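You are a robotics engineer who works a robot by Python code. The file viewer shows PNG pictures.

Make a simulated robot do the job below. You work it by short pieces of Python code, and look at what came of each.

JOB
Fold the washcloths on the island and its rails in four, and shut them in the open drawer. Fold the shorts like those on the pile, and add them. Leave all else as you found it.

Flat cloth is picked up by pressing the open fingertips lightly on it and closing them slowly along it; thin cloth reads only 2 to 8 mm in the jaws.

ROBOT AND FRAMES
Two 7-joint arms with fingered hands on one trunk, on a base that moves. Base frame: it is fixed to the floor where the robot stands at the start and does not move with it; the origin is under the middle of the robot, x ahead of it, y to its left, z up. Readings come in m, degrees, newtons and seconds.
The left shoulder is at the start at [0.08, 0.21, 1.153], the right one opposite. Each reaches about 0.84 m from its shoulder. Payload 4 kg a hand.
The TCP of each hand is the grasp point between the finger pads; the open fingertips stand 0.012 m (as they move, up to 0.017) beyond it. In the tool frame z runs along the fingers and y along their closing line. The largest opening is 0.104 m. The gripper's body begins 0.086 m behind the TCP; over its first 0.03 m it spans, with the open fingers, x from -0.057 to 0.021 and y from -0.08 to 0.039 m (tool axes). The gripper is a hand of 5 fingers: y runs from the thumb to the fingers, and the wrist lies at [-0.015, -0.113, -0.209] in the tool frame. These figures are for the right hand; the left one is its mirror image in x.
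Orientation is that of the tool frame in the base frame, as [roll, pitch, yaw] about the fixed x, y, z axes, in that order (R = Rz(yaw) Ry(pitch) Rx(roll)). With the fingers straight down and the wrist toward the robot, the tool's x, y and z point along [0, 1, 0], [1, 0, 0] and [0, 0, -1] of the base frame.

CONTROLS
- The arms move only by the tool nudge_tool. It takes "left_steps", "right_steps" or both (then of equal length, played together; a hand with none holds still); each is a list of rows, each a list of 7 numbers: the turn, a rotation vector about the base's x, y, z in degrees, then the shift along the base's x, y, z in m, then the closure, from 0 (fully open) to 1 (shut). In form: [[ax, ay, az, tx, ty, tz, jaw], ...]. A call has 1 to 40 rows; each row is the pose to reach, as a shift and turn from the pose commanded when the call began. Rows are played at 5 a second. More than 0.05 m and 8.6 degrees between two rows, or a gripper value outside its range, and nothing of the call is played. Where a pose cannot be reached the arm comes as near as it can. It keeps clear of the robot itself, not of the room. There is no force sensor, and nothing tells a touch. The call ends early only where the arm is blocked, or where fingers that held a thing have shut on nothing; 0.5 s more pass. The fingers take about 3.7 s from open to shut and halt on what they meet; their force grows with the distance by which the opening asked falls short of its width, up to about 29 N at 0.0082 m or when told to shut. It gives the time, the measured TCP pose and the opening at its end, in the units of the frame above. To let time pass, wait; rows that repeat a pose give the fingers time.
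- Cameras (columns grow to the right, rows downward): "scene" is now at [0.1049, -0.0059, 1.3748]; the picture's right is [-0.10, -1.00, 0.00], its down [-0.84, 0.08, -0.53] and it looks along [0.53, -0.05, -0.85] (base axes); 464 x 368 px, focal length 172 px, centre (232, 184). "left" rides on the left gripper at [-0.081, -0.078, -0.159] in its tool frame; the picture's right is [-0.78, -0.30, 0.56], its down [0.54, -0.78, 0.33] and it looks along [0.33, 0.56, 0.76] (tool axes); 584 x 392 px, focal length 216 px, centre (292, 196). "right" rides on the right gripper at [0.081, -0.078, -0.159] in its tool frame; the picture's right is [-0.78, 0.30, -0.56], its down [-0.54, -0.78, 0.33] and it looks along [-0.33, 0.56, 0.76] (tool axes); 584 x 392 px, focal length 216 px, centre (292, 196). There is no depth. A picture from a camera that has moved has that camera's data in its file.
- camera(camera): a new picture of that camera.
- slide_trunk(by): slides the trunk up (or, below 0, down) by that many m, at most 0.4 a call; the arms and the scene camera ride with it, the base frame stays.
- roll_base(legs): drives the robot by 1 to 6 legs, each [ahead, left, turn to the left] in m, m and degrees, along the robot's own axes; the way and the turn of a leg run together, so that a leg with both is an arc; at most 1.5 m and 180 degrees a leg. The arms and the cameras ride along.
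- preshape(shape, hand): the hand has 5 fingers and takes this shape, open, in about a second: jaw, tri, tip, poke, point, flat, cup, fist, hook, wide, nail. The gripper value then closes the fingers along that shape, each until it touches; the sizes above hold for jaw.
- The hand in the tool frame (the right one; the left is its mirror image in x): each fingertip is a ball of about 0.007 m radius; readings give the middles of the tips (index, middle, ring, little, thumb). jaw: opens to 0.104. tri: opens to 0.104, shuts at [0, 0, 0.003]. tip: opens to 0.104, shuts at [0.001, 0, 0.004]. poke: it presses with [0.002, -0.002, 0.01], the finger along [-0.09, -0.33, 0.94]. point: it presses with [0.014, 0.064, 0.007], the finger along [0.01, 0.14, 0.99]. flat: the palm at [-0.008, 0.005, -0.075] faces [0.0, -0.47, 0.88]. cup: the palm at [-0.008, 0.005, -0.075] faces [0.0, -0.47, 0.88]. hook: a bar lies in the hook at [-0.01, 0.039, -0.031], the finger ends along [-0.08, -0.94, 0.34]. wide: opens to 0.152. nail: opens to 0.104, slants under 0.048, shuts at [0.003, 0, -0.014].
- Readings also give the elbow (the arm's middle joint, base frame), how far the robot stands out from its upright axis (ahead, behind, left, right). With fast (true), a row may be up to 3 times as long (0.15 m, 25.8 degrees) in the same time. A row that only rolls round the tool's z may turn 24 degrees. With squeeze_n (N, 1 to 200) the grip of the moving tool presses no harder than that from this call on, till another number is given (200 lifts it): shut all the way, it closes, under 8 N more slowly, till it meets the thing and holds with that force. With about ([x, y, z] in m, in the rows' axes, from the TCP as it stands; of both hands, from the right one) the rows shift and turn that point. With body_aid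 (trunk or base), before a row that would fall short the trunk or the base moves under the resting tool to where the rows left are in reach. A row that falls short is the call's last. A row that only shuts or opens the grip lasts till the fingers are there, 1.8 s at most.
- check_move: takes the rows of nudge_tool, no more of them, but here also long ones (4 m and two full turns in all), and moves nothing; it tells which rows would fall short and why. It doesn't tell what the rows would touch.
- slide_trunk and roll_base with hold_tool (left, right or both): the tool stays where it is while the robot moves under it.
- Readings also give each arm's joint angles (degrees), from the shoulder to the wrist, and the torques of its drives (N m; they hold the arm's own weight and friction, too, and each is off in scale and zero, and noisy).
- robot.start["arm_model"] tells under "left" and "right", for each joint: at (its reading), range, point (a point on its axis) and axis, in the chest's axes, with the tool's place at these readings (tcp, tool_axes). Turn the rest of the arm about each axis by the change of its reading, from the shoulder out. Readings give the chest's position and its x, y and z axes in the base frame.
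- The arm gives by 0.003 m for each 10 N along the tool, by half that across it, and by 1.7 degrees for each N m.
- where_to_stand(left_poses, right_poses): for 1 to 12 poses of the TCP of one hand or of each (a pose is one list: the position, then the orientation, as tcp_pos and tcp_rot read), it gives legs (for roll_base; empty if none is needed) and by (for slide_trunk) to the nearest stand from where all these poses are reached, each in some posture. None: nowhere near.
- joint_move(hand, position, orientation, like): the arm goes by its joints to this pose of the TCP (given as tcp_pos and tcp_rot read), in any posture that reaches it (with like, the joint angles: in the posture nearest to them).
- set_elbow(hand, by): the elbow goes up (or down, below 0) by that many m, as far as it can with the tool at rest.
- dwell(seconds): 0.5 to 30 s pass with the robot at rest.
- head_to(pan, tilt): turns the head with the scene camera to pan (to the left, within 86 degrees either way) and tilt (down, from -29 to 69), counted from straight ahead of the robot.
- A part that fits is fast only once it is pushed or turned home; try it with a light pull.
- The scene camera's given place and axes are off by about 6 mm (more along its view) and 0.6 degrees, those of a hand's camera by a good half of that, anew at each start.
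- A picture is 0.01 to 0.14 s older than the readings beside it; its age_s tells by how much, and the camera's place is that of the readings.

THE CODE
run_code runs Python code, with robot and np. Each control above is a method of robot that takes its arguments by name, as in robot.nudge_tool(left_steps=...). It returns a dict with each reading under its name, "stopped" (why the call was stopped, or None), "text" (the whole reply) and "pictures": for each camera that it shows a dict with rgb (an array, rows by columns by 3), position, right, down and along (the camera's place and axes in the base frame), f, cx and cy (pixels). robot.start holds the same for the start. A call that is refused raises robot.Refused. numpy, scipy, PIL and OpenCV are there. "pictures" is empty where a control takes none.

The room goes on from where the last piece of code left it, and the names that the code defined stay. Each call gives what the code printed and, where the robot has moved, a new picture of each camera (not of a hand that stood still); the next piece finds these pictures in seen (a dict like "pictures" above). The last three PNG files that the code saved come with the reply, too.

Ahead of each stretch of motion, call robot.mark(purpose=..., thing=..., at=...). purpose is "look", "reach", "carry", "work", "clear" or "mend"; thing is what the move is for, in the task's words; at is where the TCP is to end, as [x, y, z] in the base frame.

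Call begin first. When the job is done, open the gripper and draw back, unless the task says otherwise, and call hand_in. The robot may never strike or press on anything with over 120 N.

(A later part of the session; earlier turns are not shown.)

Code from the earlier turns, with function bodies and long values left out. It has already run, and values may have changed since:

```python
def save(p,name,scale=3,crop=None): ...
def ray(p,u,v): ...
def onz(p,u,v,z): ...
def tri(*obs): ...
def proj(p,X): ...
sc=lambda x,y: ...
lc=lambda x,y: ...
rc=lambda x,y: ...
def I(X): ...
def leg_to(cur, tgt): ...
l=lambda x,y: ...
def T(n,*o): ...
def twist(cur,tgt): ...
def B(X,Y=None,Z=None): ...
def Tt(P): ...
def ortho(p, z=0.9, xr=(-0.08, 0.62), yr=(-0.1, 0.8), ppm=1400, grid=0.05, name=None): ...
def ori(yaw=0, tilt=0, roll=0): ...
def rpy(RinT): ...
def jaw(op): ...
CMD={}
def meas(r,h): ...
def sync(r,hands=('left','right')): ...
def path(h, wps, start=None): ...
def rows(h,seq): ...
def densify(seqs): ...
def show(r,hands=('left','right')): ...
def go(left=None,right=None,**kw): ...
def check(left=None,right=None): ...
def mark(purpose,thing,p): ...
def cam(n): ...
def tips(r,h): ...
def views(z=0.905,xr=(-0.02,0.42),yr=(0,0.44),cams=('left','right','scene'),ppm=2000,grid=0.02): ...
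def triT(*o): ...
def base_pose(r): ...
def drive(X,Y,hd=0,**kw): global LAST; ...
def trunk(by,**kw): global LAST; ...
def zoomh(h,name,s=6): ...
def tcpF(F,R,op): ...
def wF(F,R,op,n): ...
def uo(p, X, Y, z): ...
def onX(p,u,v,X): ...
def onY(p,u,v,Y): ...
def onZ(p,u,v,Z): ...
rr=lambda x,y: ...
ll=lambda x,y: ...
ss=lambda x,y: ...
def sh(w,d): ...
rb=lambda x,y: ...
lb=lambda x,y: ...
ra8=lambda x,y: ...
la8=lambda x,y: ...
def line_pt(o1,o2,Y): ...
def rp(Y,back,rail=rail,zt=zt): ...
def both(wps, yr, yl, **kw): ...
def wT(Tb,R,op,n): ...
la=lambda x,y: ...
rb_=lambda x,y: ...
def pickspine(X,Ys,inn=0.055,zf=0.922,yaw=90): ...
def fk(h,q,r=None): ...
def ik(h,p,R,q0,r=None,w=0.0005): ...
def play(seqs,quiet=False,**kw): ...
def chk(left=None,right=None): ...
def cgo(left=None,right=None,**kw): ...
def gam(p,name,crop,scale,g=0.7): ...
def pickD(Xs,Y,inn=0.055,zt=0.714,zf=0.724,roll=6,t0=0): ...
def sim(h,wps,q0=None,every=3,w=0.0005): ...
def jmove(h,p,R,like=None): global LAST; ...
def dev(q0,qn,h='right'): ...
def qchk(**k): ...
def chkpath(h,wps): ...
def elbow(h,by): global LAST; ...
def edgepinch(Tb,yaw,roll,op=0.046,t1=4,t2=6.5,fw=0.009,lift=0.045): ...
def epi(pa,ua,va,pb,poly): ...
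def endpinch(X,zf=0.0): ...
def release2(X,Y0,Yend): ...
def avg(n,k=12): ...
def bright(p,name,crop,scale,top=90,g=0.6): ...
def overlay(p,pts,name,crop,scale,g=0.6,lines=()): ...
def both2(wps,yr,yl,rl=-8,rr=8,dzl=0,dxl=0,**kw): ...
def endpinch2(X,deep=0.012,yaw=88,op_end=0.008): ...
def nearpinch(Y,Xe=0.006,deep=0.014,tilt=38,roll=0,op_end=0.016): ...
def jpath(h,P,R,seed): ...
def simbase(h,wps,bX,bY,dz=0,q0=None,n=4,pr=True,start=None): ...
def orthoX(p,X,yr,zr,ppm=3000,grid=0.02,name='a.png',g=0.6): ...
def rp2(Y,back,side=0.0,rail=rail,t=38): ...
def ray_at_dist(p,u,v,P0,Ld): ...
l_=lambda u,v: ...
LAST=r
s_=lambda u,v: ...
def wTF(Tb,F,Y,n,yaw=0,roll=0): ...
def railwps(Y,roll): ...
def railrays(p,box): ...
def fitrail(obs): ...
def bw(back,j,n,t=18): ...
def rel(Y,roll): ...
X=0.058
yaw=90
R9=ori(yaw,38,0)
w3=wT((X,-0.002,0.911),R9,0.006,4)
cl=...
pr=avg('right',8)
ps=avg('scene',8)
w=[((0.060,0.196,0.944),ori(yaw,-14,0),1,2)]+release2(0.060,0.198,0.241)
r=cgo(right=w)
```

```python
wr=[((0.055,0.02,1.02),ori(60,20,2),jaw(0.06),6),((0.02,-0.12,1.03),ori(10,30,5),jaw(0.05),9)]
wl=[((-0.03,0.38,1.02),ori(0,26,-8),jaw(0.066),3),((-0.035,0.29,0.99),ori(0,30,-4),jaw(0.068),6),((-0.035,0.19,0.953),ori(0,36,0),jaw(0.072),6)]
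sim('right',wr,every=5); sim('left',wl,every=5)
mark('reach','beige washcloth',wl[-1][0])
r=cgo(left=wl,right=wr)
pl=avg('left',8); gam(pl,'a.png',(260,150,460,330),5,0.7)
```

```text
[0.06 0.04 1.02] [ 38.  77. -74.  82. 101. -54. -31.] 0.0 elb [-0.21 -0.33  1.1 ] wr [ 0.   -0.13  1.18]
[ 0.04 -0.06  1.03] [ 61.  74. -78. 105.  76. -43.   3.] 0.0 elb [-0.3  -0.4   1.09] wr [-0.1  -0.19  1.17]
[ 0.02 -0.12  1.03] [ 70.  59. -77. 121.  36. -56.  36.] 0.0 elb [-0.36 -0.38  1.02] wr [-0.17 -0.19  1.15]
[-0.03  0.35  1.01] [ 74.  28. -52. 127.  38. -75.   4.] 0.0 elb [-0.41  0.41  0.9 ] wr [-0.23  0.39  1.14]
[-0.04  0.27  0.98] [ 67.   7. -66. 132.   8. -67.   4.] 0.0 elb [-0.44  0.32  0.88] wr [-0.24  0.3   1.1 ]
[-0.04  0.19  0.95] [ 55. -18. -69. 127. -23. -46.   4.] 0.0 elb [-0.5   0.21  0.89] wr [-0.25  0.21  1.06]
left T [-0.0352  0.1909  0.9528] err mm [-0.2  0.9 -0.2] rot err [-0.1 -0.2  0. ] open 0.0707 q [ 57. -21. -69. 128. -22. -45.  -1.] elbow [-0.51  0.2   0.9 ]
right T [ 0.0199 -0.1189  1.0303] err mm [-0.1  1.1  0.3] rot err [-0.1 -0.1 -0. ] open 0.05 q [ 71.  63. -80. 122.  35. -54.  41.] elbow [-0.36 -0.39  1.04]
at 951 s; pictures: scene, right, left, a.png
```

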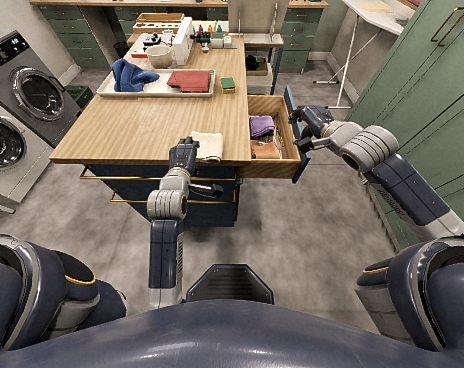

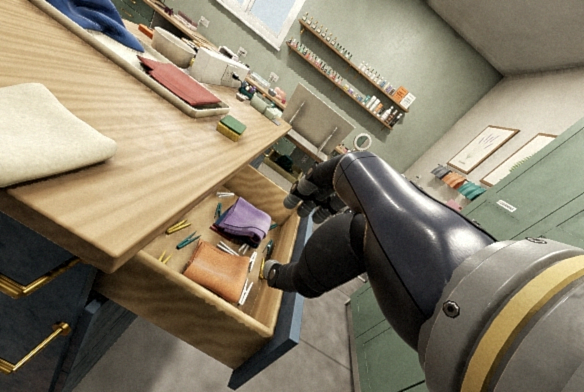

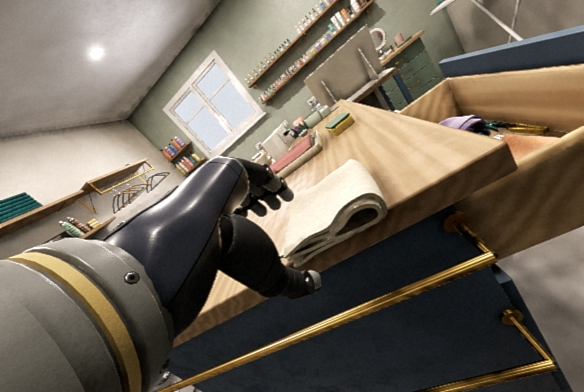

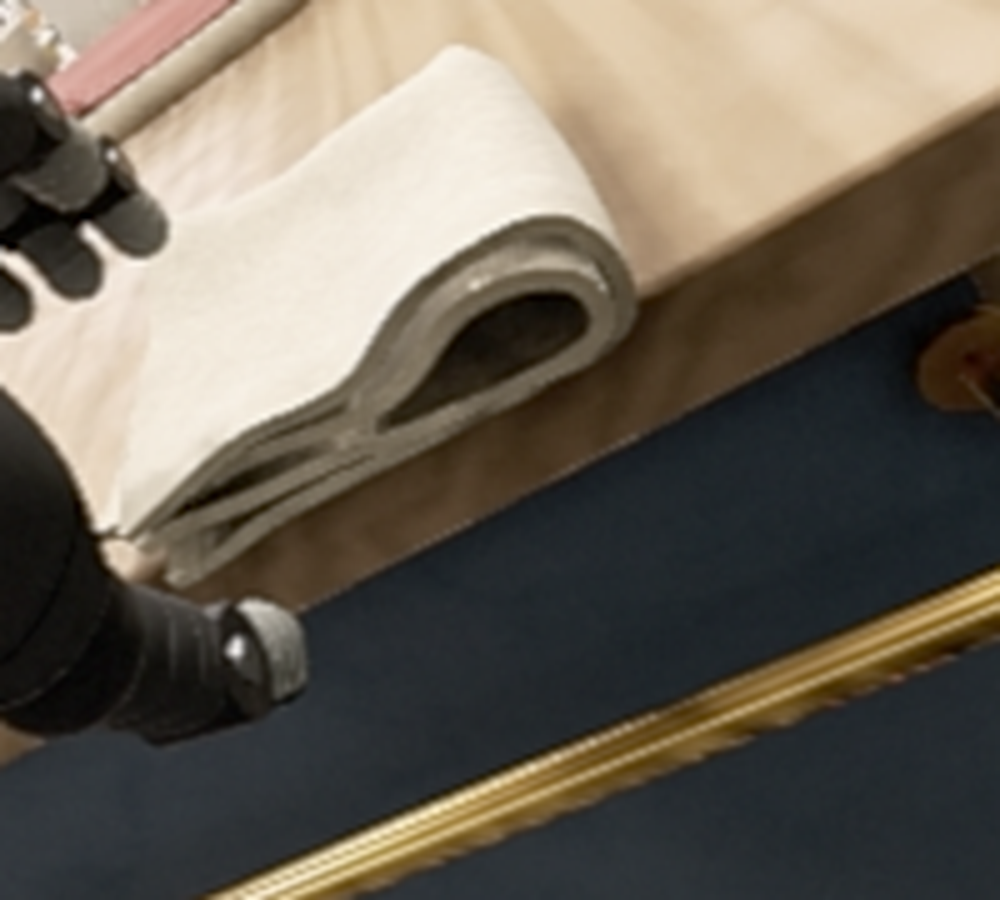

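```python
Y=0.178
print([onX(pl,260+400/5,150+455/5,Xx).round(3) for Xx in (-0.005,-0.012)])
app=[wTF((-0.035,0.888),(0.033,0.94),Y+0.003,4),wTF((-0.018,0.880),(0.047,0.931),Y,2),wTF((-0.008,0.880),(0.054,0.928),Y,2),wTF((-0.008,0.880),(0.052,0.921),Y,3)]
drag=[wTF((-0.011,0.886),(0.043,0.9205),Y,3),wTF((-0.013,0.890),(0.034,0.9205),Y,3)]
lift=[((0.028,Y,0.955),ori(0,36,0),1,4),((0.062,Y-0.002,1.02),ori(0,35,0),1,5),((0.10,Y-0.005,1.065),ori(0,36,0),1,5)]
q=sim('left',app+drag+lift,every=5)
```

```text
[array([-0.005,  0.171,  0.904]), array([-0.012,  0.169,  0.909])]
[0.01 0.18 0.91] [ 65. -18. -75. 115. -23. -34.   5.] 0.0 elb [-0.49  0.2   0.89] wr [-0.21  0.19  1.01]
[0.02 0.18 0.9 ] [ 78. -16. -87. 112. -22. -38.   5.] 0.0 elb [-0.47  0.2   0.89] wr [-0.19  0.19  1.01]
[0.01 0.18 0.91] [ 80. -17. -90. 114. -22. -43.   3.] 0.0 elb [-0.47  0.2   0.89] wr [-0.2   0.19  1.02]
[0.02 0.18 0.94] [ 90. -21. -98. 115. -21. -44.  -3.] 0.0 elb [-0.45  0.17  0.9 ] wr [-0.19  0.19  1.05]
[0.05 0.18 1.01] [ 107.  -44. -109.  114.  -22.  -52.  -24.] 0.0 elb [-0.39  0.08  0.95] wr [-0.16  0.19  1.11]
[0.1  0.17 1.06] [ 107.  -66. -102.  107.  -28.  -39.  -41.] 0.114 elb [-0.37  0.02  1.05] wr [-0.13  0.17  1.15]
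[0.1  0.17 1.06] [ 107.  -66. -102.  107.  -29.  -38.  -41.] 0.126 elb [-0.37  0.02  1.05] wr [-0.13  0.17  1.15]
at 951 s; pictures: none, as the robot has not moved
```

```python
for seed in ([60,25,-105,128,-28,-68,50],[50,30,-95,128,-22,-72,50],[57,10,-95,128,-25,-62,35]):
    q1=jpath('left',(-0.035,0.188,0.953),ori(0,36,0),seed)
    q=sim('left',app+drag+lift,q0=q1,every=10)
```

```text
q1 [  68.   28. -107.  127.  -28.  -67.   53.] 0.0 elb [-0.4   0.42  0.91]
    [-0.028  0.181  0.972] min tip z 0.945
    [-0.024  0.173  0.982] min tip z 0.955
    [-0.023  0.169  0.985] min tip z 0.957
    [-0.025  0.169  0.98 ] min tip z 0.953
    [-0.029  0.175  0.969] min tip z 0.942
[0.02 0.18 0.9 ] [ 58.  27. -97. 112. -29. -58.  57.] 0.0 elb [-0.38  0.41  0.91] wr [-0.19  0.19  1.01]
[0.02 0.18 0.94] [ 51.  31. -89. 115. -22. -64.  54.] 0.0 elb [-0.35  0.41  0.92] wr [-0.19  0.19  1.05]
[0.1  0.17 1.06] [ 29.  56. -63. 106.   1. -75.  51.] 0.0 elb [-0.23  0.42  1.  ] wr [-0.12  0.19  1.17]
[0.1  0.17 1.06] [ 28.  57. -63. 106.   1. -75.  50.] 0.0 elb [-0.22  0.42  1.01] wr [-0.11  0.19  1.17]
q1 [  65.   33. -107.  127.  -27.  -70.   58.] 0.0 elb [-0.38  0.44  0.93]
    [-0.028  0.179  0.972] min tip z 0.945
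    [-0.024  0.17   0.983] min tip z 0.955
    [-0.024  0.165  0.985] min tip z 0.957
    [-0.027  0.165  0.979] min tip z 0.952
    [-0.03   0.172  0.968] min tip z 0.941
[0.02 0.18 0.9 ] [ 57.  32. -99. 112. -28. -60.  63.] 0.0 elb [-0.36  0.43  0.92] wr [-0.19  0.19  1.01]
[0.02 0.18 0.94] [ 51.  35. -92. 115. -21. -66.  59.] 0.0 elb [-0.34  0.43  0.93] wr [-0.19  0.19  1.05]
[0.1  0.17 1.06] [ 30.  59. -66. 106.   2. -75.  53.] 0.0 elb [-0.22  0.43  1.01] wr [-0.12  0.19  1.17]
[0.1  0.17 1.06] [ 30.  59. -66. 106.   3. -75.  53.] 0.0 elb [-0.22  0.42  1.02] wr [-0.11  0.19  1.17]
q1 [  74.   20. -109.  127.  -28.  -64.   45.] 0.0 elb [-0.42  0.39  0.9 ]
    [-0.028  0.183  0.972] min tip z 0.945
    [-0.023  0.178  0.983] min tip z 0.955
    [-0.022  0.174  0.986] min tip z 0.958
    [-0.024  0.174  0.981] min tip z 0.954
    [-0.028  0.178  0.97 ] min tip z 0.943
[0.02 0.18 0.9 ] [ 60.  18. -93. 112. -30. -53.  48.] 0.0 elb [-0.4   0.37  0.89] wr [-0.19  0.19  1.01]
[0.02 0.18 0.94] [ 50.  24. -84. 115. -24. -62.  47.] 0.0 elb [-0.37  0.39  0.9 ] wr [-0.19  0.19  1.05]
[0.1  0.17 1.06] [ 26.  53. -59. 106.  -1. -75.  47.] 0.0 elb [-0.23  0.4   0.99] wr [-0.12  0.19  1.17]
[0.1  0.17 1.06] [ 26.  54. -59. 106.  -0. -75.  47.] 0.0 elb [-0.23  0.4   0.99] wr [-0.11  0.19  1.17]
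at 951 s; pictures: none, as the robot has not moved
```

```python
P=(-0.027,0.183,0.942)
q1=jpath('left',P,ori(0,36,0),[55,33,-100,127,-27,-70,58])
mark('reach','beige washcloth',app[-1][0])
jmove('left',P,ori(0,36,0),like=q1)
r=cgo(left=app); print(tips(r,'left').round(4))
pl=avg('left',8); gam(pl,'a.png',(240,150,440,330),5,0.7)
```

```text
q1 [  63.   34. -107.  124.  -28.  -69.   61.] 0.0 elb [-0.37  0.44  0.93]
    [-0.028  0.176  0.97 ] min tip z 0.943
    [-0.023  0.165  0.977] min tip z 0.95
    [-0.022  0.158  0.977] min tip z 0.95
    [-0.023  0.158  0.97 ] min tip z 0.943
    [-0.025  0.166  0.957] min tip z 0.931
Traceback (most recent call last):
  File "code306", line 4, in <module>
    jmove('left',P,ori(0,36,0),like=q1)
    ~~~~~^^^^^^^^^^^^^^^^^^^^^^^^^^^^^^
  File "code107", line 4, in jmove
    r=robot.joint_move(hand=h,position=[float(x) for x in B(*p)],orientation=[float(x) for x in rpy(R)],**kw); LAST=r; sync(r,(h,)); print(r['stopped']); show(r,(h,)); return r
Refused: it found no way there; nothing moved
at 951 s; pictures: scene
```

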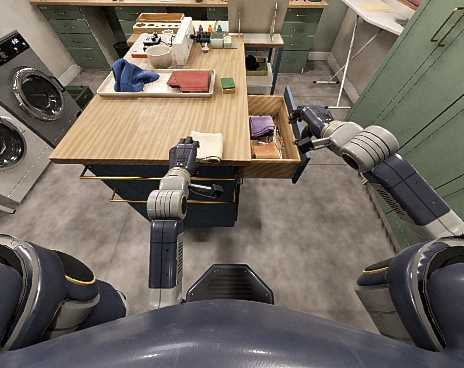

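```python
s=path('left',app+drag+lift)
print(robot.check_move(left_steps=rows('left',s))['text'])
print(fk('left',np.array(LAST['left_joint angles']))[2].round(3))
```

```text
left hand would fall short: row 28, 29, 30, 31 (row 28: joint 1, 2 at its end (1 is at the shoulder); short by 0.009 m and 0.0 degrees; another posture of the arm reaches the last pose; with body_aid the robot looks for a place from which the rows are in reach)
left fingertips at the last pose, as now bent (base frame): [[0.88, 0.26, 1.087], [0.896, 0.264, 1.087], [0.912, 0.27, 1.091], [0.924, 0.28, 1.102], [0.869, 0.33, 1.037]]
[[-0.432  0.281  1.246]
 [-0.432  0.281  1.176]
 [-0.449  0.254  1.092]
 [-0.509  0.194  0.899]
 [-0.433  0.203  0.96 ]
 [-0.253  0.205  1.056]
 [-0.186  0.205  1.036]]
at 951 s; pictures: scene
```

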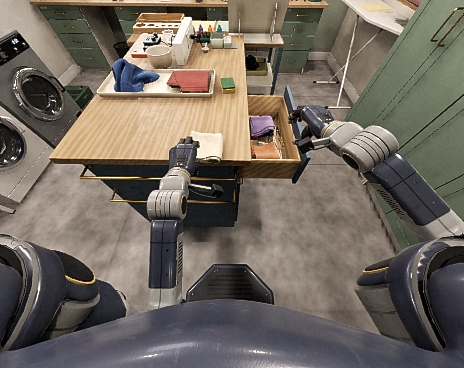

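```python
lift=[((0.026,Y+0.006,0.955),ori(0,36,0),1,4),((0.035,0.26,1.02),ori(0,34,-3),1,6),((0.05,0.41,1.06),ori(0,30,-3),1,9)]
q=sim('left',app+drag+lift,every=4)
print(robot.check_move(left_steps=rows('left',path('left',app+drag+lift)))['text'][:200])
```

```text
[-0.    0.18  0.92] [ 62. -19. -72. 117. -22. -36.   3.] 0.0 elb [-0.5   0.2   0.89] wr [-0.22  0.2   1.01]
[0.02 0.18 0.91] [ 73. -16. -83. 111. -23. -34.   6.] 0.0 elb [-0.47  0.2   0.89] wr [-0.2   0.19  1.  ]
[0.02 0.18 0.9 ] [ 81. -17. -90. 112. -22. -40.   3.] 0.0 elb [-0.46  0.2   0.89] wr [-0.19  0.19  1.01]
[0.01 0.18 0.91] [ 78. -17. -88. 114. -22. -43.   3.] 0.0 elb [-0.47  0.2   0.89] wr [-0.2   0.19  1.02]
[0.02 0.18 0.94] [ 90. -21. -99. 116. -20. -45.  -3.] 0.0 elb [-0.45  0.18  0.89] wr [-0.19  0.2   1.05]
[0.03 0.21 0.99] [ 107.  -35. -104.  120.  -10.  -56.  -26.] 0.0 elb [-0.4   0.12  0.93] wr [-0.18  0.23  1.1 ]
[0.04 0.28 1.03] [107. -53. -90. 123.  -4. -49. -52.] 0.234 elb [-0.38  0.05  1.  ] wr [-0.19  0.26  1.11]
[0.05 0.36 1.05] [107.  -6. -90. 122.  21. -30. -22.] 0.553 elb [-0.44  0.25  0.88] wr [-0.21  0.34  1.05]
[0.05 0.41 1.06] [ 70.  53. -55. 108.  45. -63.  13.] 0.0 elb [-0.37  0.51  0.99] wr [-0.15  0.44  1.18]
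left hand would fall short: row 25, 26, 27, 28, 29, 30, 31, 32, 33, 34, 35, 36 (row 25: joint 1 at its end (1 is at the shoulder); short by 0.006 m and 0.0 degrees; another posture of the arm reaches
at 951 s; pictures: scene
```

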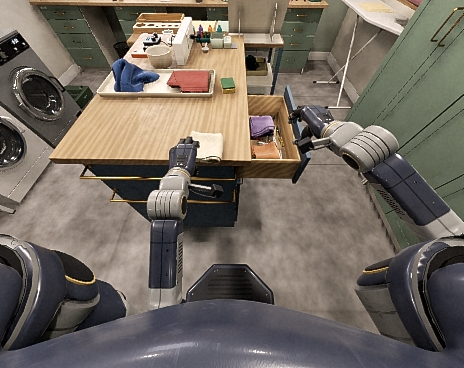

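```python
bp=base_pose(LAST); q=np.array(LAST['left_joint angles']); P0,R0_=CMD['left'][0],CMD['left'][1]
for s in np.linspace(0,1,21)[1:]:
    off=np.array([bp[0]+0.51,bp[1]+0.15,0])*s
    q,e=ik('left',P0+off,R0_,q)
    if round(s*20)%4==0: print(q.round(0),round(e,3),(fk('left',q)[2][3]-off).round(2))
lift=[((0.028,Y,0.955),ori(0,36,0),1,4),((0.055,Y,1.02),ori(0,35,0),1,5),((0.075,Y,1.06),ori(0,36,0),1,5)]
q=simbase('left',app+drag+lift,-0.51,-0.15,q0=q,start=(P0,R0_))
print('lay')
Yl=-0.097
lay=[((0.30,Yl,0.93),ori(3,30,5),1,6),((0.30,Yl,0.825),ori(3,28,5),1,7),((0.285,Yl,0.79),ori(3,25,5),1,3),((0.255,Yl,0.76),ori(3,18,5),1,3),((0.225,Yl,0.738),ori(3,11,5),1,3),((0.225,Yl,0.90),ori(3,8,5),1,3)]
q=simbase('left',lay,-0.30,-0.425,q0=q,start=(np.array([0.285,-0.097,1.06]),ori(0,36,0)))
```

```text
[ 56. -17. -58. 129.  -6. -47.  -9.] 0.0 [-0.5   0.17  0.89]
[ 57. -13. -48. 130.  10. -50. -19.] 0.0 [-0.49  0.13  0.89]
[ 61.  -9. -40. 128.  23. -54. -26.] 0.0 [-0.47  0.1   0.88]
[ 65.  -3. -35. 125.  34. -58. -32.] 0.0 [-0.45  0.08  0.88]
[ 69.   3. -31. 121.  43. -62. -36.] 0.0 [-0.44  0.06  0.88]
[-0.003  0.181  0.917] [ 66.   1. -33. 113.  43. -51. -40.] 0.0 elb [-0.44  0.05  0.88] wr [-0.22  0.2   1.01] fore@.095 [0.4   1.208]
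[0.012 0.178 0.908] [ 65.   2. -35. 109.  43. -47. -40.] 0.0 elb [-0.44  0.06  0.88] wr [-0.21  0.19  1.  ] fore@.095 [0.366 1.164]
[0.021 0.178 0.907] [ 64.   4. -35. 108.  42. -46. -38.] 0.0 elb [-0.44  0.07  0.88] wr [-0.2   0.19  1.  ] fore@.095 [0.346 1.156]
[0.02  0.178 0.903] [ 63.   6. -36. 108.  37. -49. -32.] 0.0 elb [-0.43  0.08  0.88] wr [-0.19  0.19  1.01] fore@.095 [0.331 1.173]
[0.014 0.178 0.906] [ 63.   7. -36. 110.  36. -52. -30.] 0.0 elb [-0.43  0.08  0.88] wr [-0.19  0.19  1.02] fore@.095 [0.331 1.198]
[0.009 0.178 0.908] [ 63.   6. -35. 111.  36. -52. -32.] 0.0 elb [-0.43  0.07  0.88] wr [-0.2   0.19  1.02] fore@.095 [0.343 1.206]
[0.028 0.178 0.955] [ 60.  13. -36. 112.  34. -53. -22.] 0.0 elb [-0.41  0.11  0.88] wr [-0.19  0.19  1.06] fore@.095 [0.297 1.277]
[0.055 0.178 1.02 ] [ 54.  29. -34. 111.  31. -62.  -7.] 0.0 elb [-0.36  0.17  0.91] wr [-0.16  0.19  1.13] fore@.095 [0.221 1.399]
[0.075 0.178 1.06 ] [ 50.  38. -32. 108.  31. -65.  -2.] 0.0 elb [-0.33  0.2   0.93] wr [-0.14  0.19  1.16] fore@.095 [0.19  1.451]
lay
[ 0.3   -0.097  0.93 ] [ 47.  24. -37. 100.  14. -51.  -3.] 0.0 elb [-0.16 -0.13  0.9 ] wr [ 0.1  -0.11  1.05] fore@.095 [-0.111  1.053]
[ 0.3   -0.097  0.825] [ 49.  16. -39.  88.  14. -35.  -9.] 0.0 elb [-0.19 -0.16  0.88] wr [ 0.1  -0.11  0.96] fore@.095 [-0.112  0.955]
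[ 0.285 -0.097  0.79 ] [ 51.  13. -40.  86.  15. -34. -13.] 0.0 elb [-0.2  -0.17  0.88] wr [ 0.09 -0.11  0.93] fore@.095 [-0.11   0.932]
[ 0.255 -0.097  0.76 ] [ 53.  11. -40.  87.  14. -40. -15.] 0.0 elb [-0.21 -0.18  0.88] wr [ 0.08 -0.11  0.92] fore@.095 [-0.106  0.926]
[ 0.225 -0.097  0.738] [ 54.   9. -39.  88.  13. -47. -16.] 0.0 elb [-0.21 -0.19  0.88] wr [ 0.07 -0.11  0.92] fore@.095 [-0.102  0.925]
[ 0.225 -0.097  0.9  ] [ 49.  27. -37. 105.  16. -80.  -3.] 0.0 elb [-0.15 -0.12  0.9 ] wr [ 0.08 -0.11  1.09] fore@.095 [-0.107  1.101]
at 951 s; pictures: none, as the robot has not moved
```

```python
mark('reach','beige washcloth',app[-1][0])
r=drive(-0.51,-0.15,hold_tool='left'); show(r)
pl2=avg('left',8)
ortho(pl,0.912,(-0.06,0.16),(-0.02,0.3),2800,0.02,'a.png'); ortho(pl2,0.912,(-0.06,0.16),(-0.02,0.3),2800,0.02,'b.png')
print(robot.check_move(left_steps=rows('left',path('left',app+drag+lift)))['text'][:100])
```

```text
base [-0.505 -0.148  0.7  ] None
left T [-0.036   0.1959  0.9527] err mm [0. 0. 0.] rot err [0. 0. 0.] open 0.0707 q [ 63.   2. -24. 121.  45. -63. -37.] elbow [-0.44  0.06  0.88]
right T [ 0.0219 -0.3407  1.0305] err mm [0. 0. 0.] rot err [0. 0. 0.] open 0.05 q [ 71.  63. -80. 122.  35. -54.  41.] elbow [-0.36 -0.62  1.04]
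every row is in reach
left fingertips at the last pose, as now bent (base frame): [[0.877, 0.285, 1.
at 956 s; pictures: scene, right, left, a.png, b.png
```

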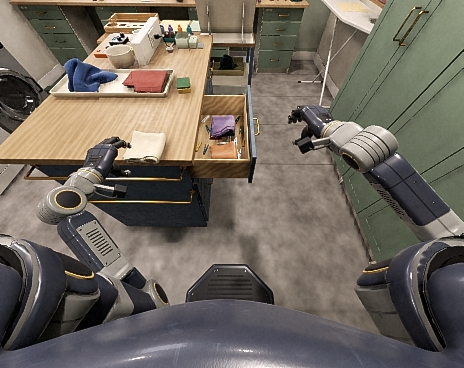

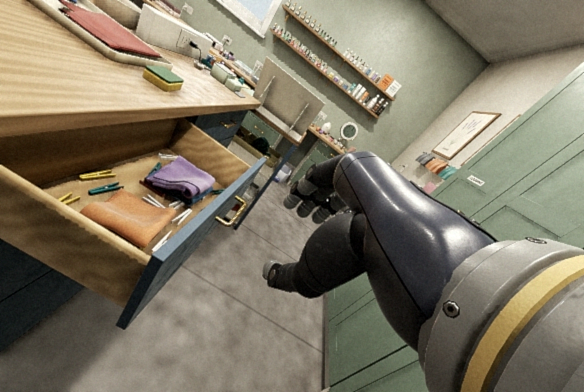

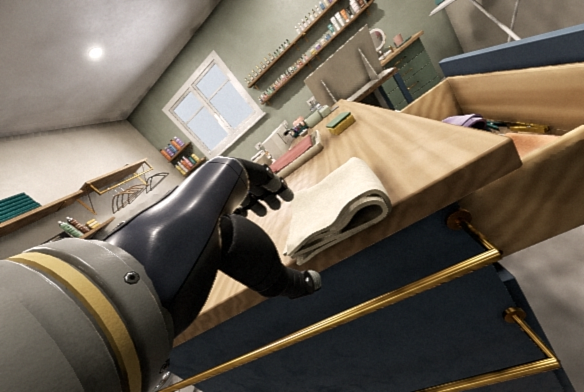

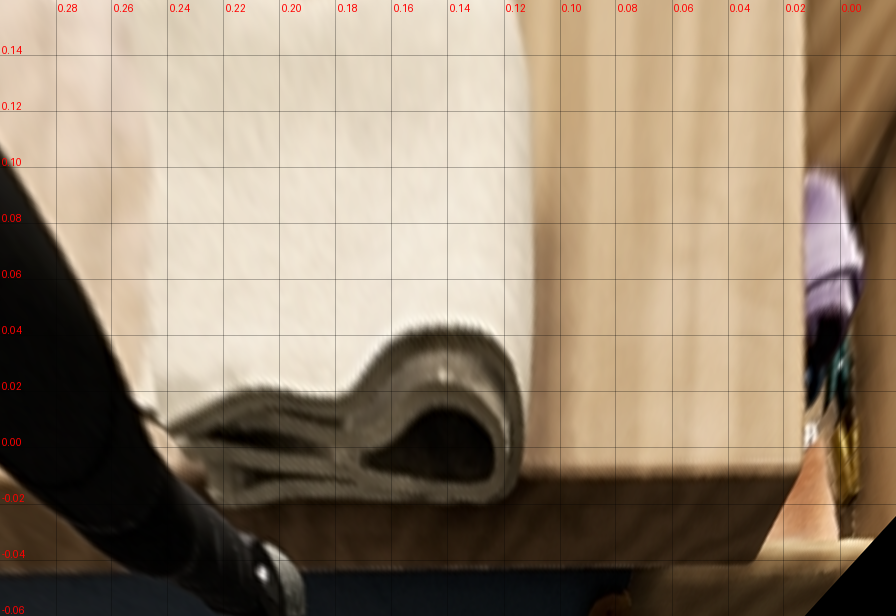

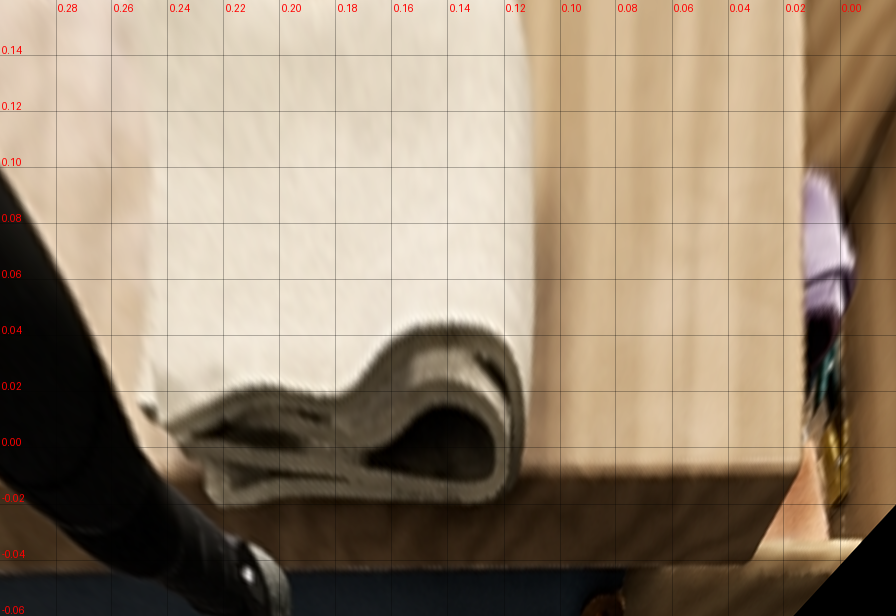

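```python
r=cgo(left=app+drag); print(tips(r,'left').round(4))
pl=avg('left',8); gam(pl,'a.png',(220,150,420,330),5,0.7)
```

```text
left T [0.0091 0.1779 0.9097] err mm [ 0.5 -0.1  1.5] rot err [ 0.2 -0.  -0. ] open 0.033 q [ 56.   4. -28. 112.  36. -53. -32.] elbow [-0.43  0.07  0.88]
[[ 0.031   0.1715  0.9187]
 [ 0.0324  0.1884  0.9213]
 [ 0.0269  0.2062  0.9213]
 [ 0.021   0.2193  0.9318]
 [-0.0052  0.1783  0.8974]]
at 960 s; pictures: scene, left, a.png
```

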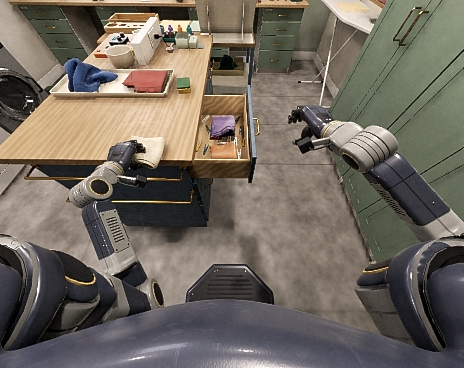

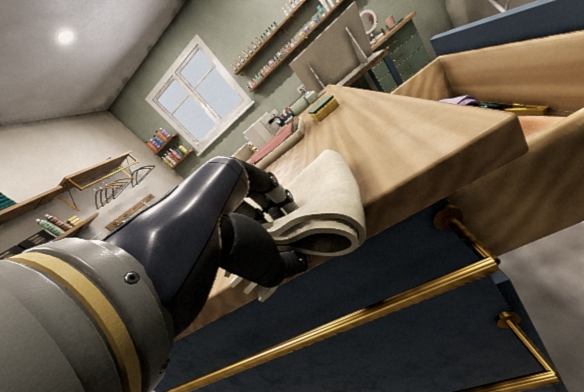

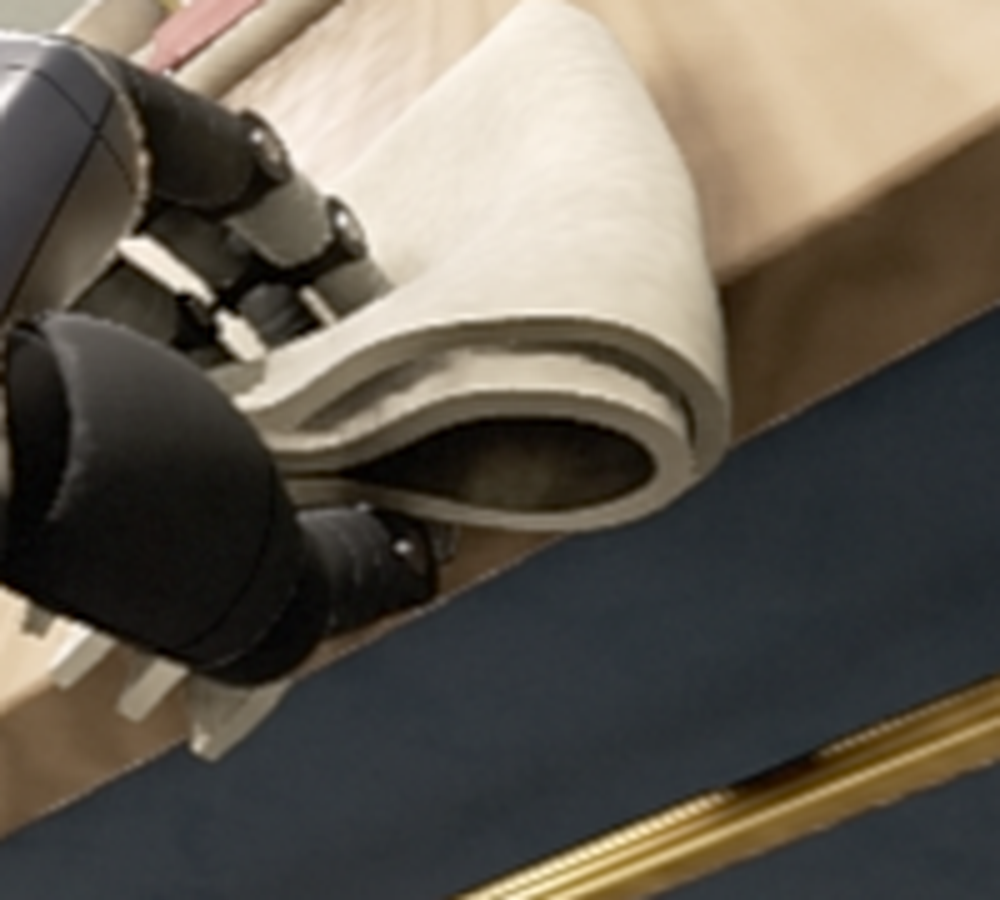

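```python
w1=wTF((-0.004,0.903),(0.027,0.9235),Y,2); w2=wTF((-0.001,0.909),(0.021,0.9255),Y,3)
mark('carry','beige washcloth',(0.225,-0.097,0.738))
r=cgo(left=[w1,w2,(w2[0],w2[1],1,2),(None,None,1,1)]+lift[:1],squeeze_n=12); print(tips(r,'left').round(4))
pl=avg('left',8); gam(pl,'a.png',(200,150,420,350),5,0.5)
```

```text
left T [0.0284 0.1775 0.9553] err mm [ 0.4 -0.5  0.3] rot err [ 0.1 -0.1 -0. ] open 0.0165 q [ 54.  11. -28. 113.  34. -54. -24.] elbow [-0.41  0.1   0.88]
[[0.0432 0.1711 0.9611]
 [0.042  0.1891 0.961 ]
 [0.0377 0.2058 0.96  ]
 [0.0317 0.2202 0.9735]
 [0.0223 0.1765 0.9492]]
at 963 s; pictures: scene, left, a.png
```

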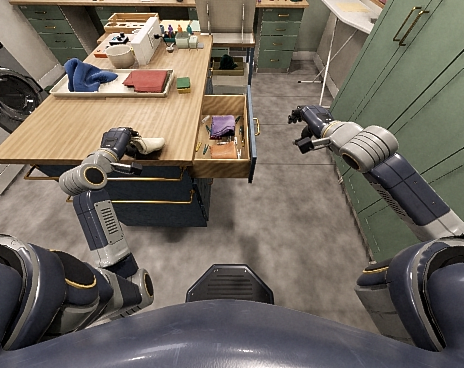

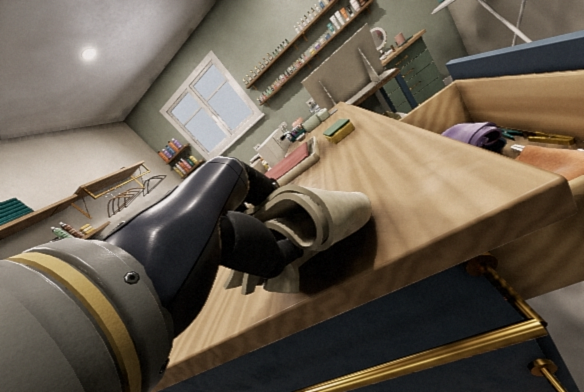

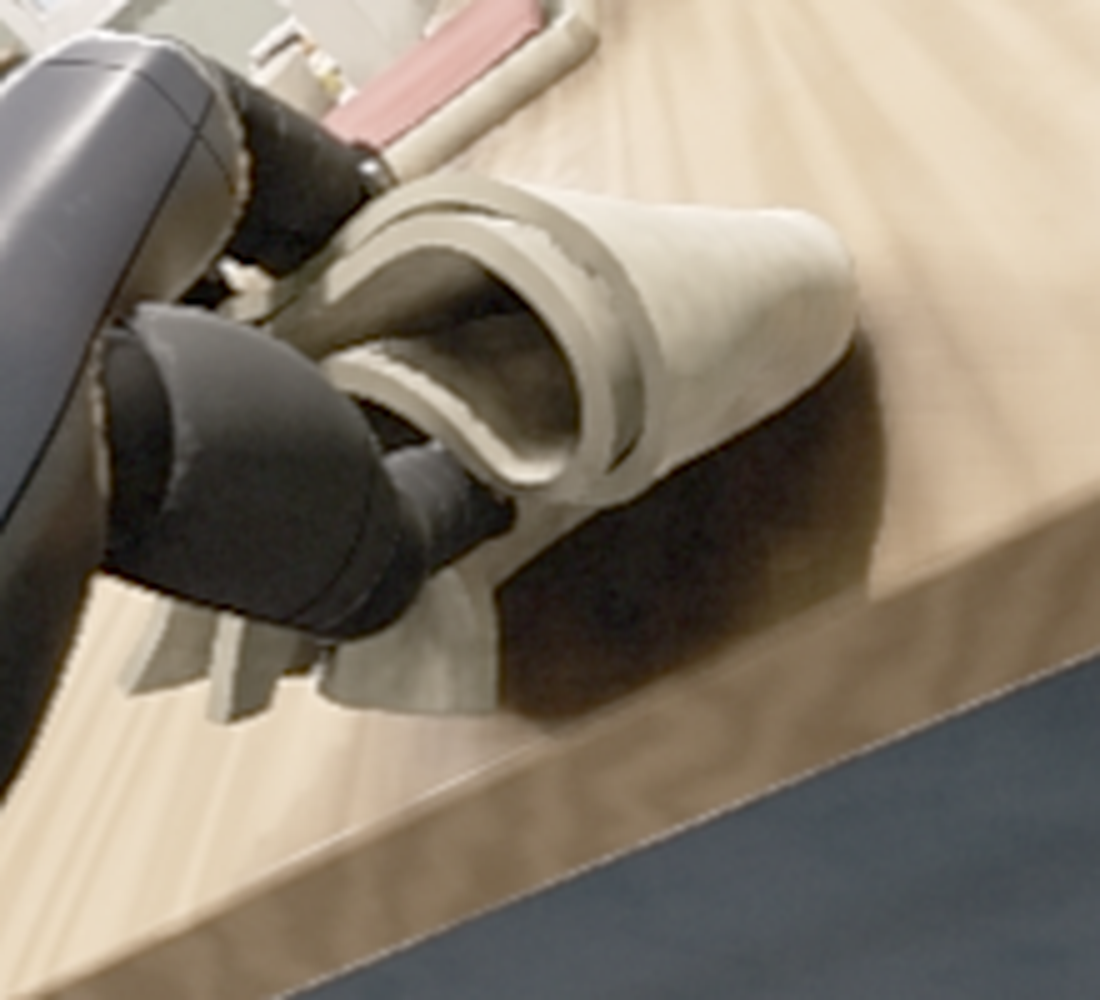

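```python
r=cgo(left=lift[1:]); 
pl=avg('left',6); gam(pl,'a.png',(200,150,420,370),5,0.5)
bp=base_pose(LAST); off=CMD['left'][0][:2]-bp[:2]; print(off,bp)
a=np.radians(-bp[2]); off0=np.array([off[0]*np.cos(a)-off[1]*np.sin(a),off[0]*np.sin(a)+off[1]*np.cos(a)]); print(np.array([0.305,-0.097])-off0)
```

```text
left T [0.0749 0.1776 1.06  ] err mm [-0.1 -0.4  0. ] rot err [ 0.2 -0.   0. ] open 0.0143 q [ 46.  36. -28. 110.  29. -67.  -3.] elbow [-0.32  0.19  0.92]
[0.5797 0.3262] [-0.5047 -0.1482  0.7   ]
[-0.2787 -0.4161]
at 966 s; pictures: scene, left, a.png
```

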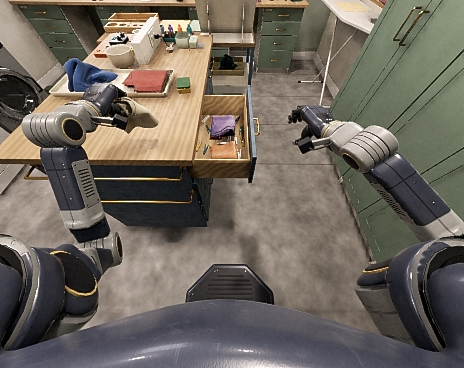

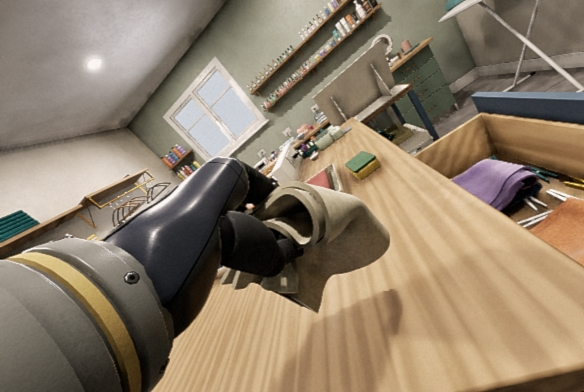

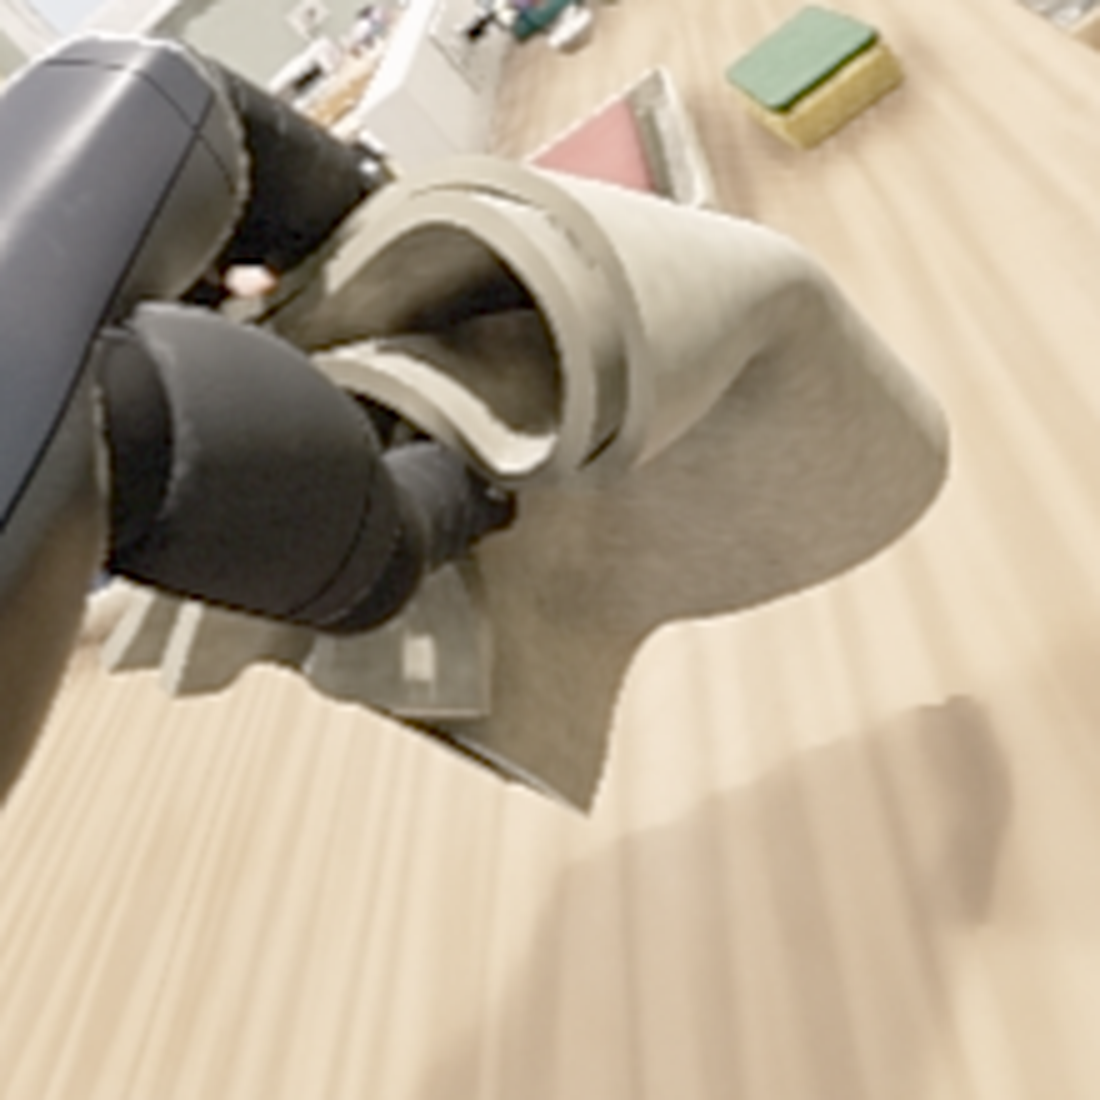

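```python
r=drive(-0.278,-0.416); show(r)
pl=avg('left',8); save(pl,'a.png',2)
ps=avg('scene',8); gam(ps,'b.png',(70,80,230,240),6,0.7)
```

```text
base [-0.284 -0.411 -0.5  ] None
left T [ 0.2968 -0.0957  1.0606] err mm [0. 0. 0.] rot err [0. 0. 0.] open 0.0143 q [ 46.  36. -28. 110.  29. -67.  -3.] elbow [-0.1  -0.08  0.92]
right T [ 0.2374 -0.6129  1.0323] err mm [0. 0. 0.] rot err [0. 0. 0.] open 0.05 q [ 71.  63. -80. 122.  35. -54.  41.] elbow [-0.14 -0.89  1.04]
at 969 s; pictures: scene, right, left, a.png, b.png
```

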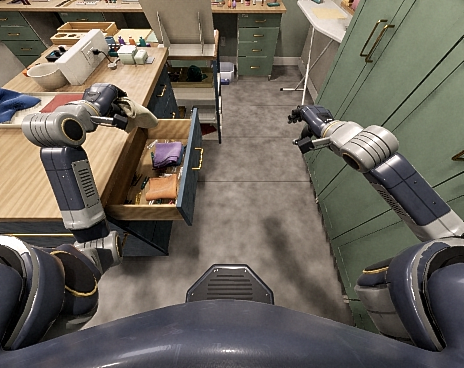

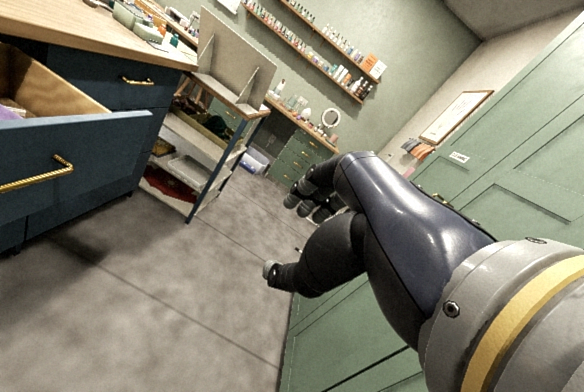

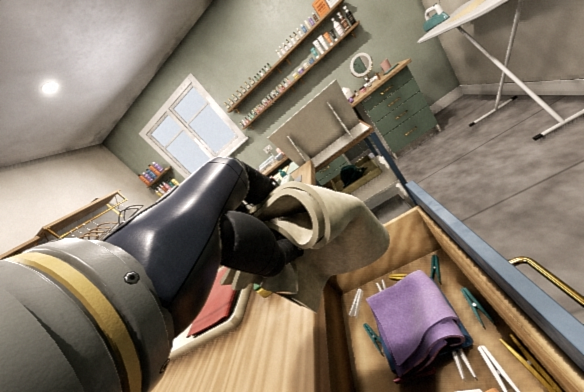

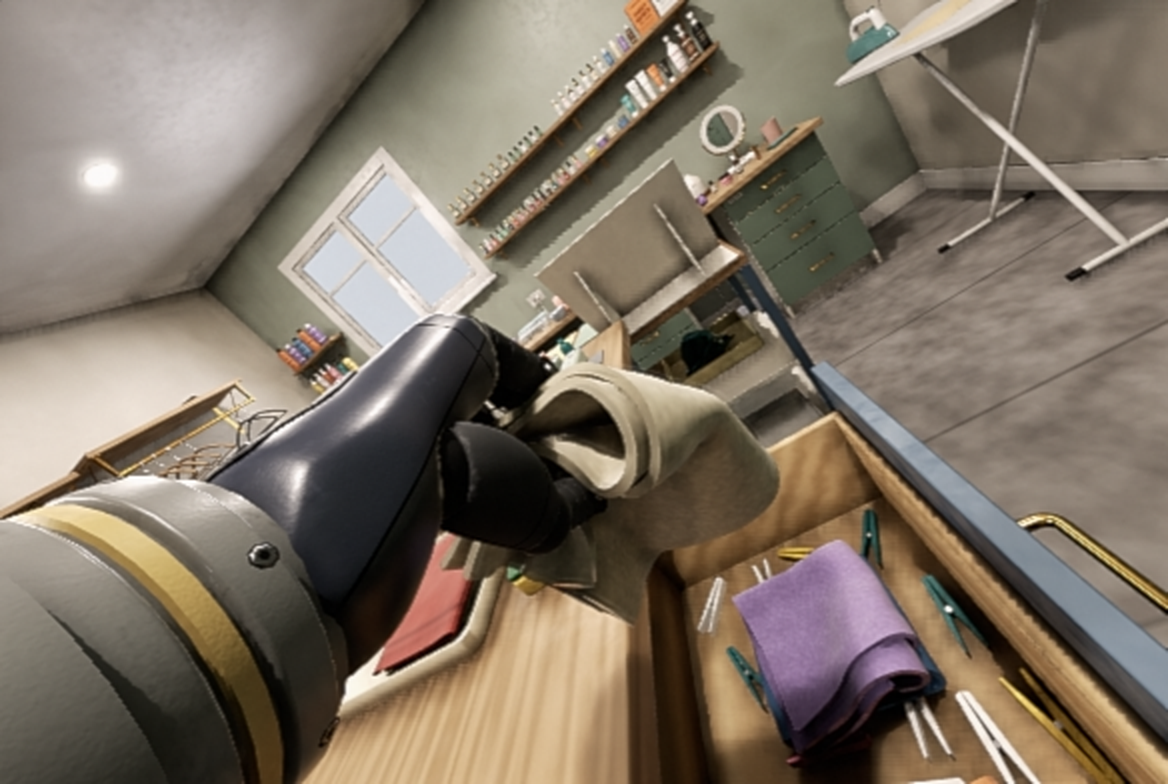

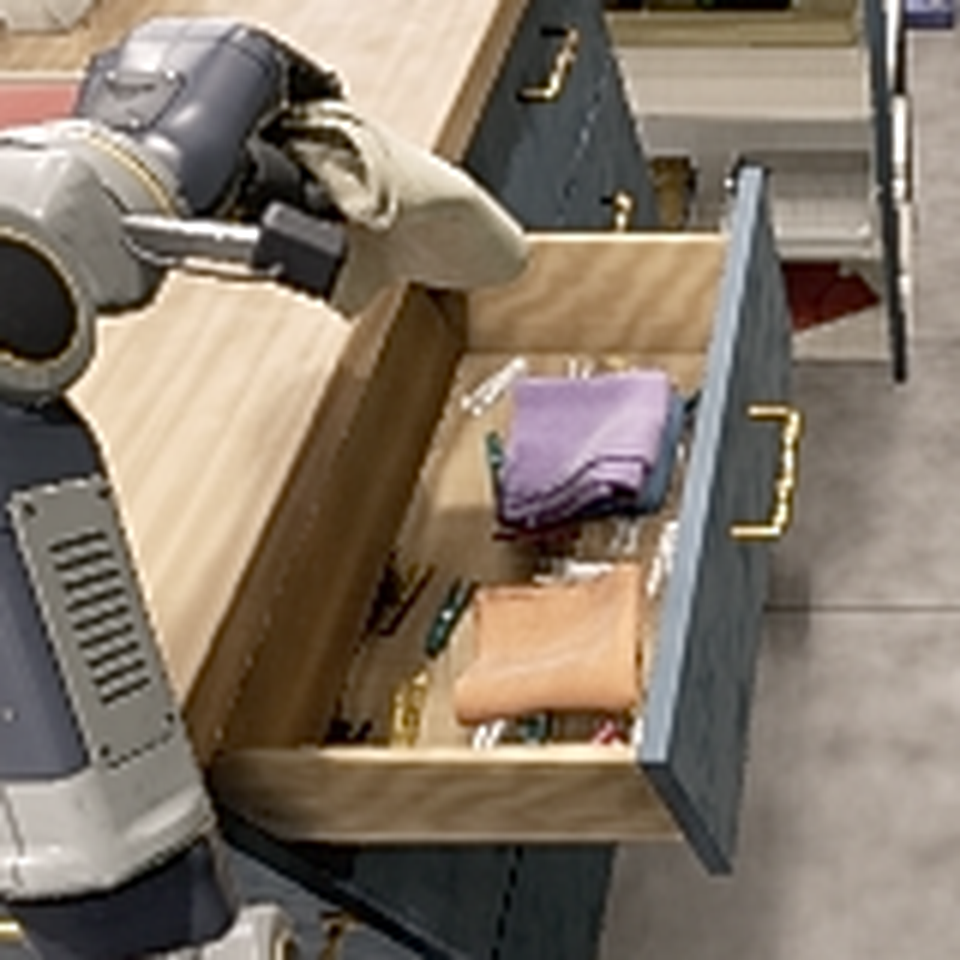

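```python
T0=CMD['left'][0]
for nm,a,b in (('R',(778,480),(528,255)),('L',(634,622),(348,320))):
    c,e=triT((pl,a[0]/2,a[1]/2),(ps,70+b[0]/6,80+b[1]/6)); print(nm,c,e,(c-T0).round(3))
S=lambda u,v,z: onZ(ps,70+u/6,80+v/6,z).round(3)
print('orange',S(478,588,0.70),S(640,565,0.70),S(637,705,0.71),S(458,720,0.705))
print('purple near',S(505,530,0.705),S(635,500,0.725))
print('wall',S(300,748,0.825),S(600,748,0.825),'front',S(640,762,0.865),S(668,762,0.865),S(740,168,0.865),S(765,168,0.865))
print('island',S(185,705,0.9),S(435,150,0.9), onZ(pl,640/2,700/2,0.9).round(3),'front L cam',onZ(pl,1100/2,650/2,0.865).round(3))
```

```text
R [ 0.319 -0.16   0.997] [0.0034, 0.0034] [ 0.022 -0.064 -0.064]
L [ 0.273 -0.072  0.995] [0.0036, 0.0036] [-0.024  0.024 -0.066]
orange [ 0.289 -0.018  0.7  ] [ 0.311 -0.145  0.7  ] [ 0.176 -0.168  0.71 ] [ 0.167 -0.035  0.705]
purple near [ 0.344 -0.029  0.705] [ 0.359 -0.14   0.725]
wall [ 0.088 -0.01   0.825] [ 0.087 -0.192  0.825] front [ 0.06  -0.232  0.865] [ 0.06  -0.247  0.865] [ 0.6   -0.226  0.865] [ 0.599 -0.247  0.865]
island [0.078 0.007 0.9  ] [0.572 0.006 0.9  ] [ 0.307 -0.011  0.9  ] front L cam [ 0.281 -0.23   0.865]
at 969 s; pictures: none, as the robot has not moved
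```

```python
Yl=-0.098
r=cgo(left=[((0.302,Yl,0.94),ori(3,36,5),1,6),((0.30,Yl,0.828),ori(3,35,5),1,7)]); show(r,('left',))
pl=avg('left',6); gam(pl,'a.png',(200,140,500,392),4,0.55)
ps=avg('scene',6); gam(ps,'b.png',(110,110,220,225),8,0.7)
```

```text
left T [ 0.3022 -0.0999  0.8275] err mm [ 2.2 -1.9 -0.5] rot err [ 0.1 -0.1  0.1] open 0.0143 q [ 46.   7. -32.  92.  18. -26. -20.] elbow [-0.2  -0.19  0.88]
left T [ 0.3022 -0.0999  0.8275] err mm [ 2.2 -1.9 -0.5] rot err [ 0.1 -0.1  0.1] open 0.0143 q [ 46.   7. -32.  92.  18. -26. -20.] elbow [-0.2  -0.19  0.88]
at 973 s; pictures: scene, left, a.png, b.png
```

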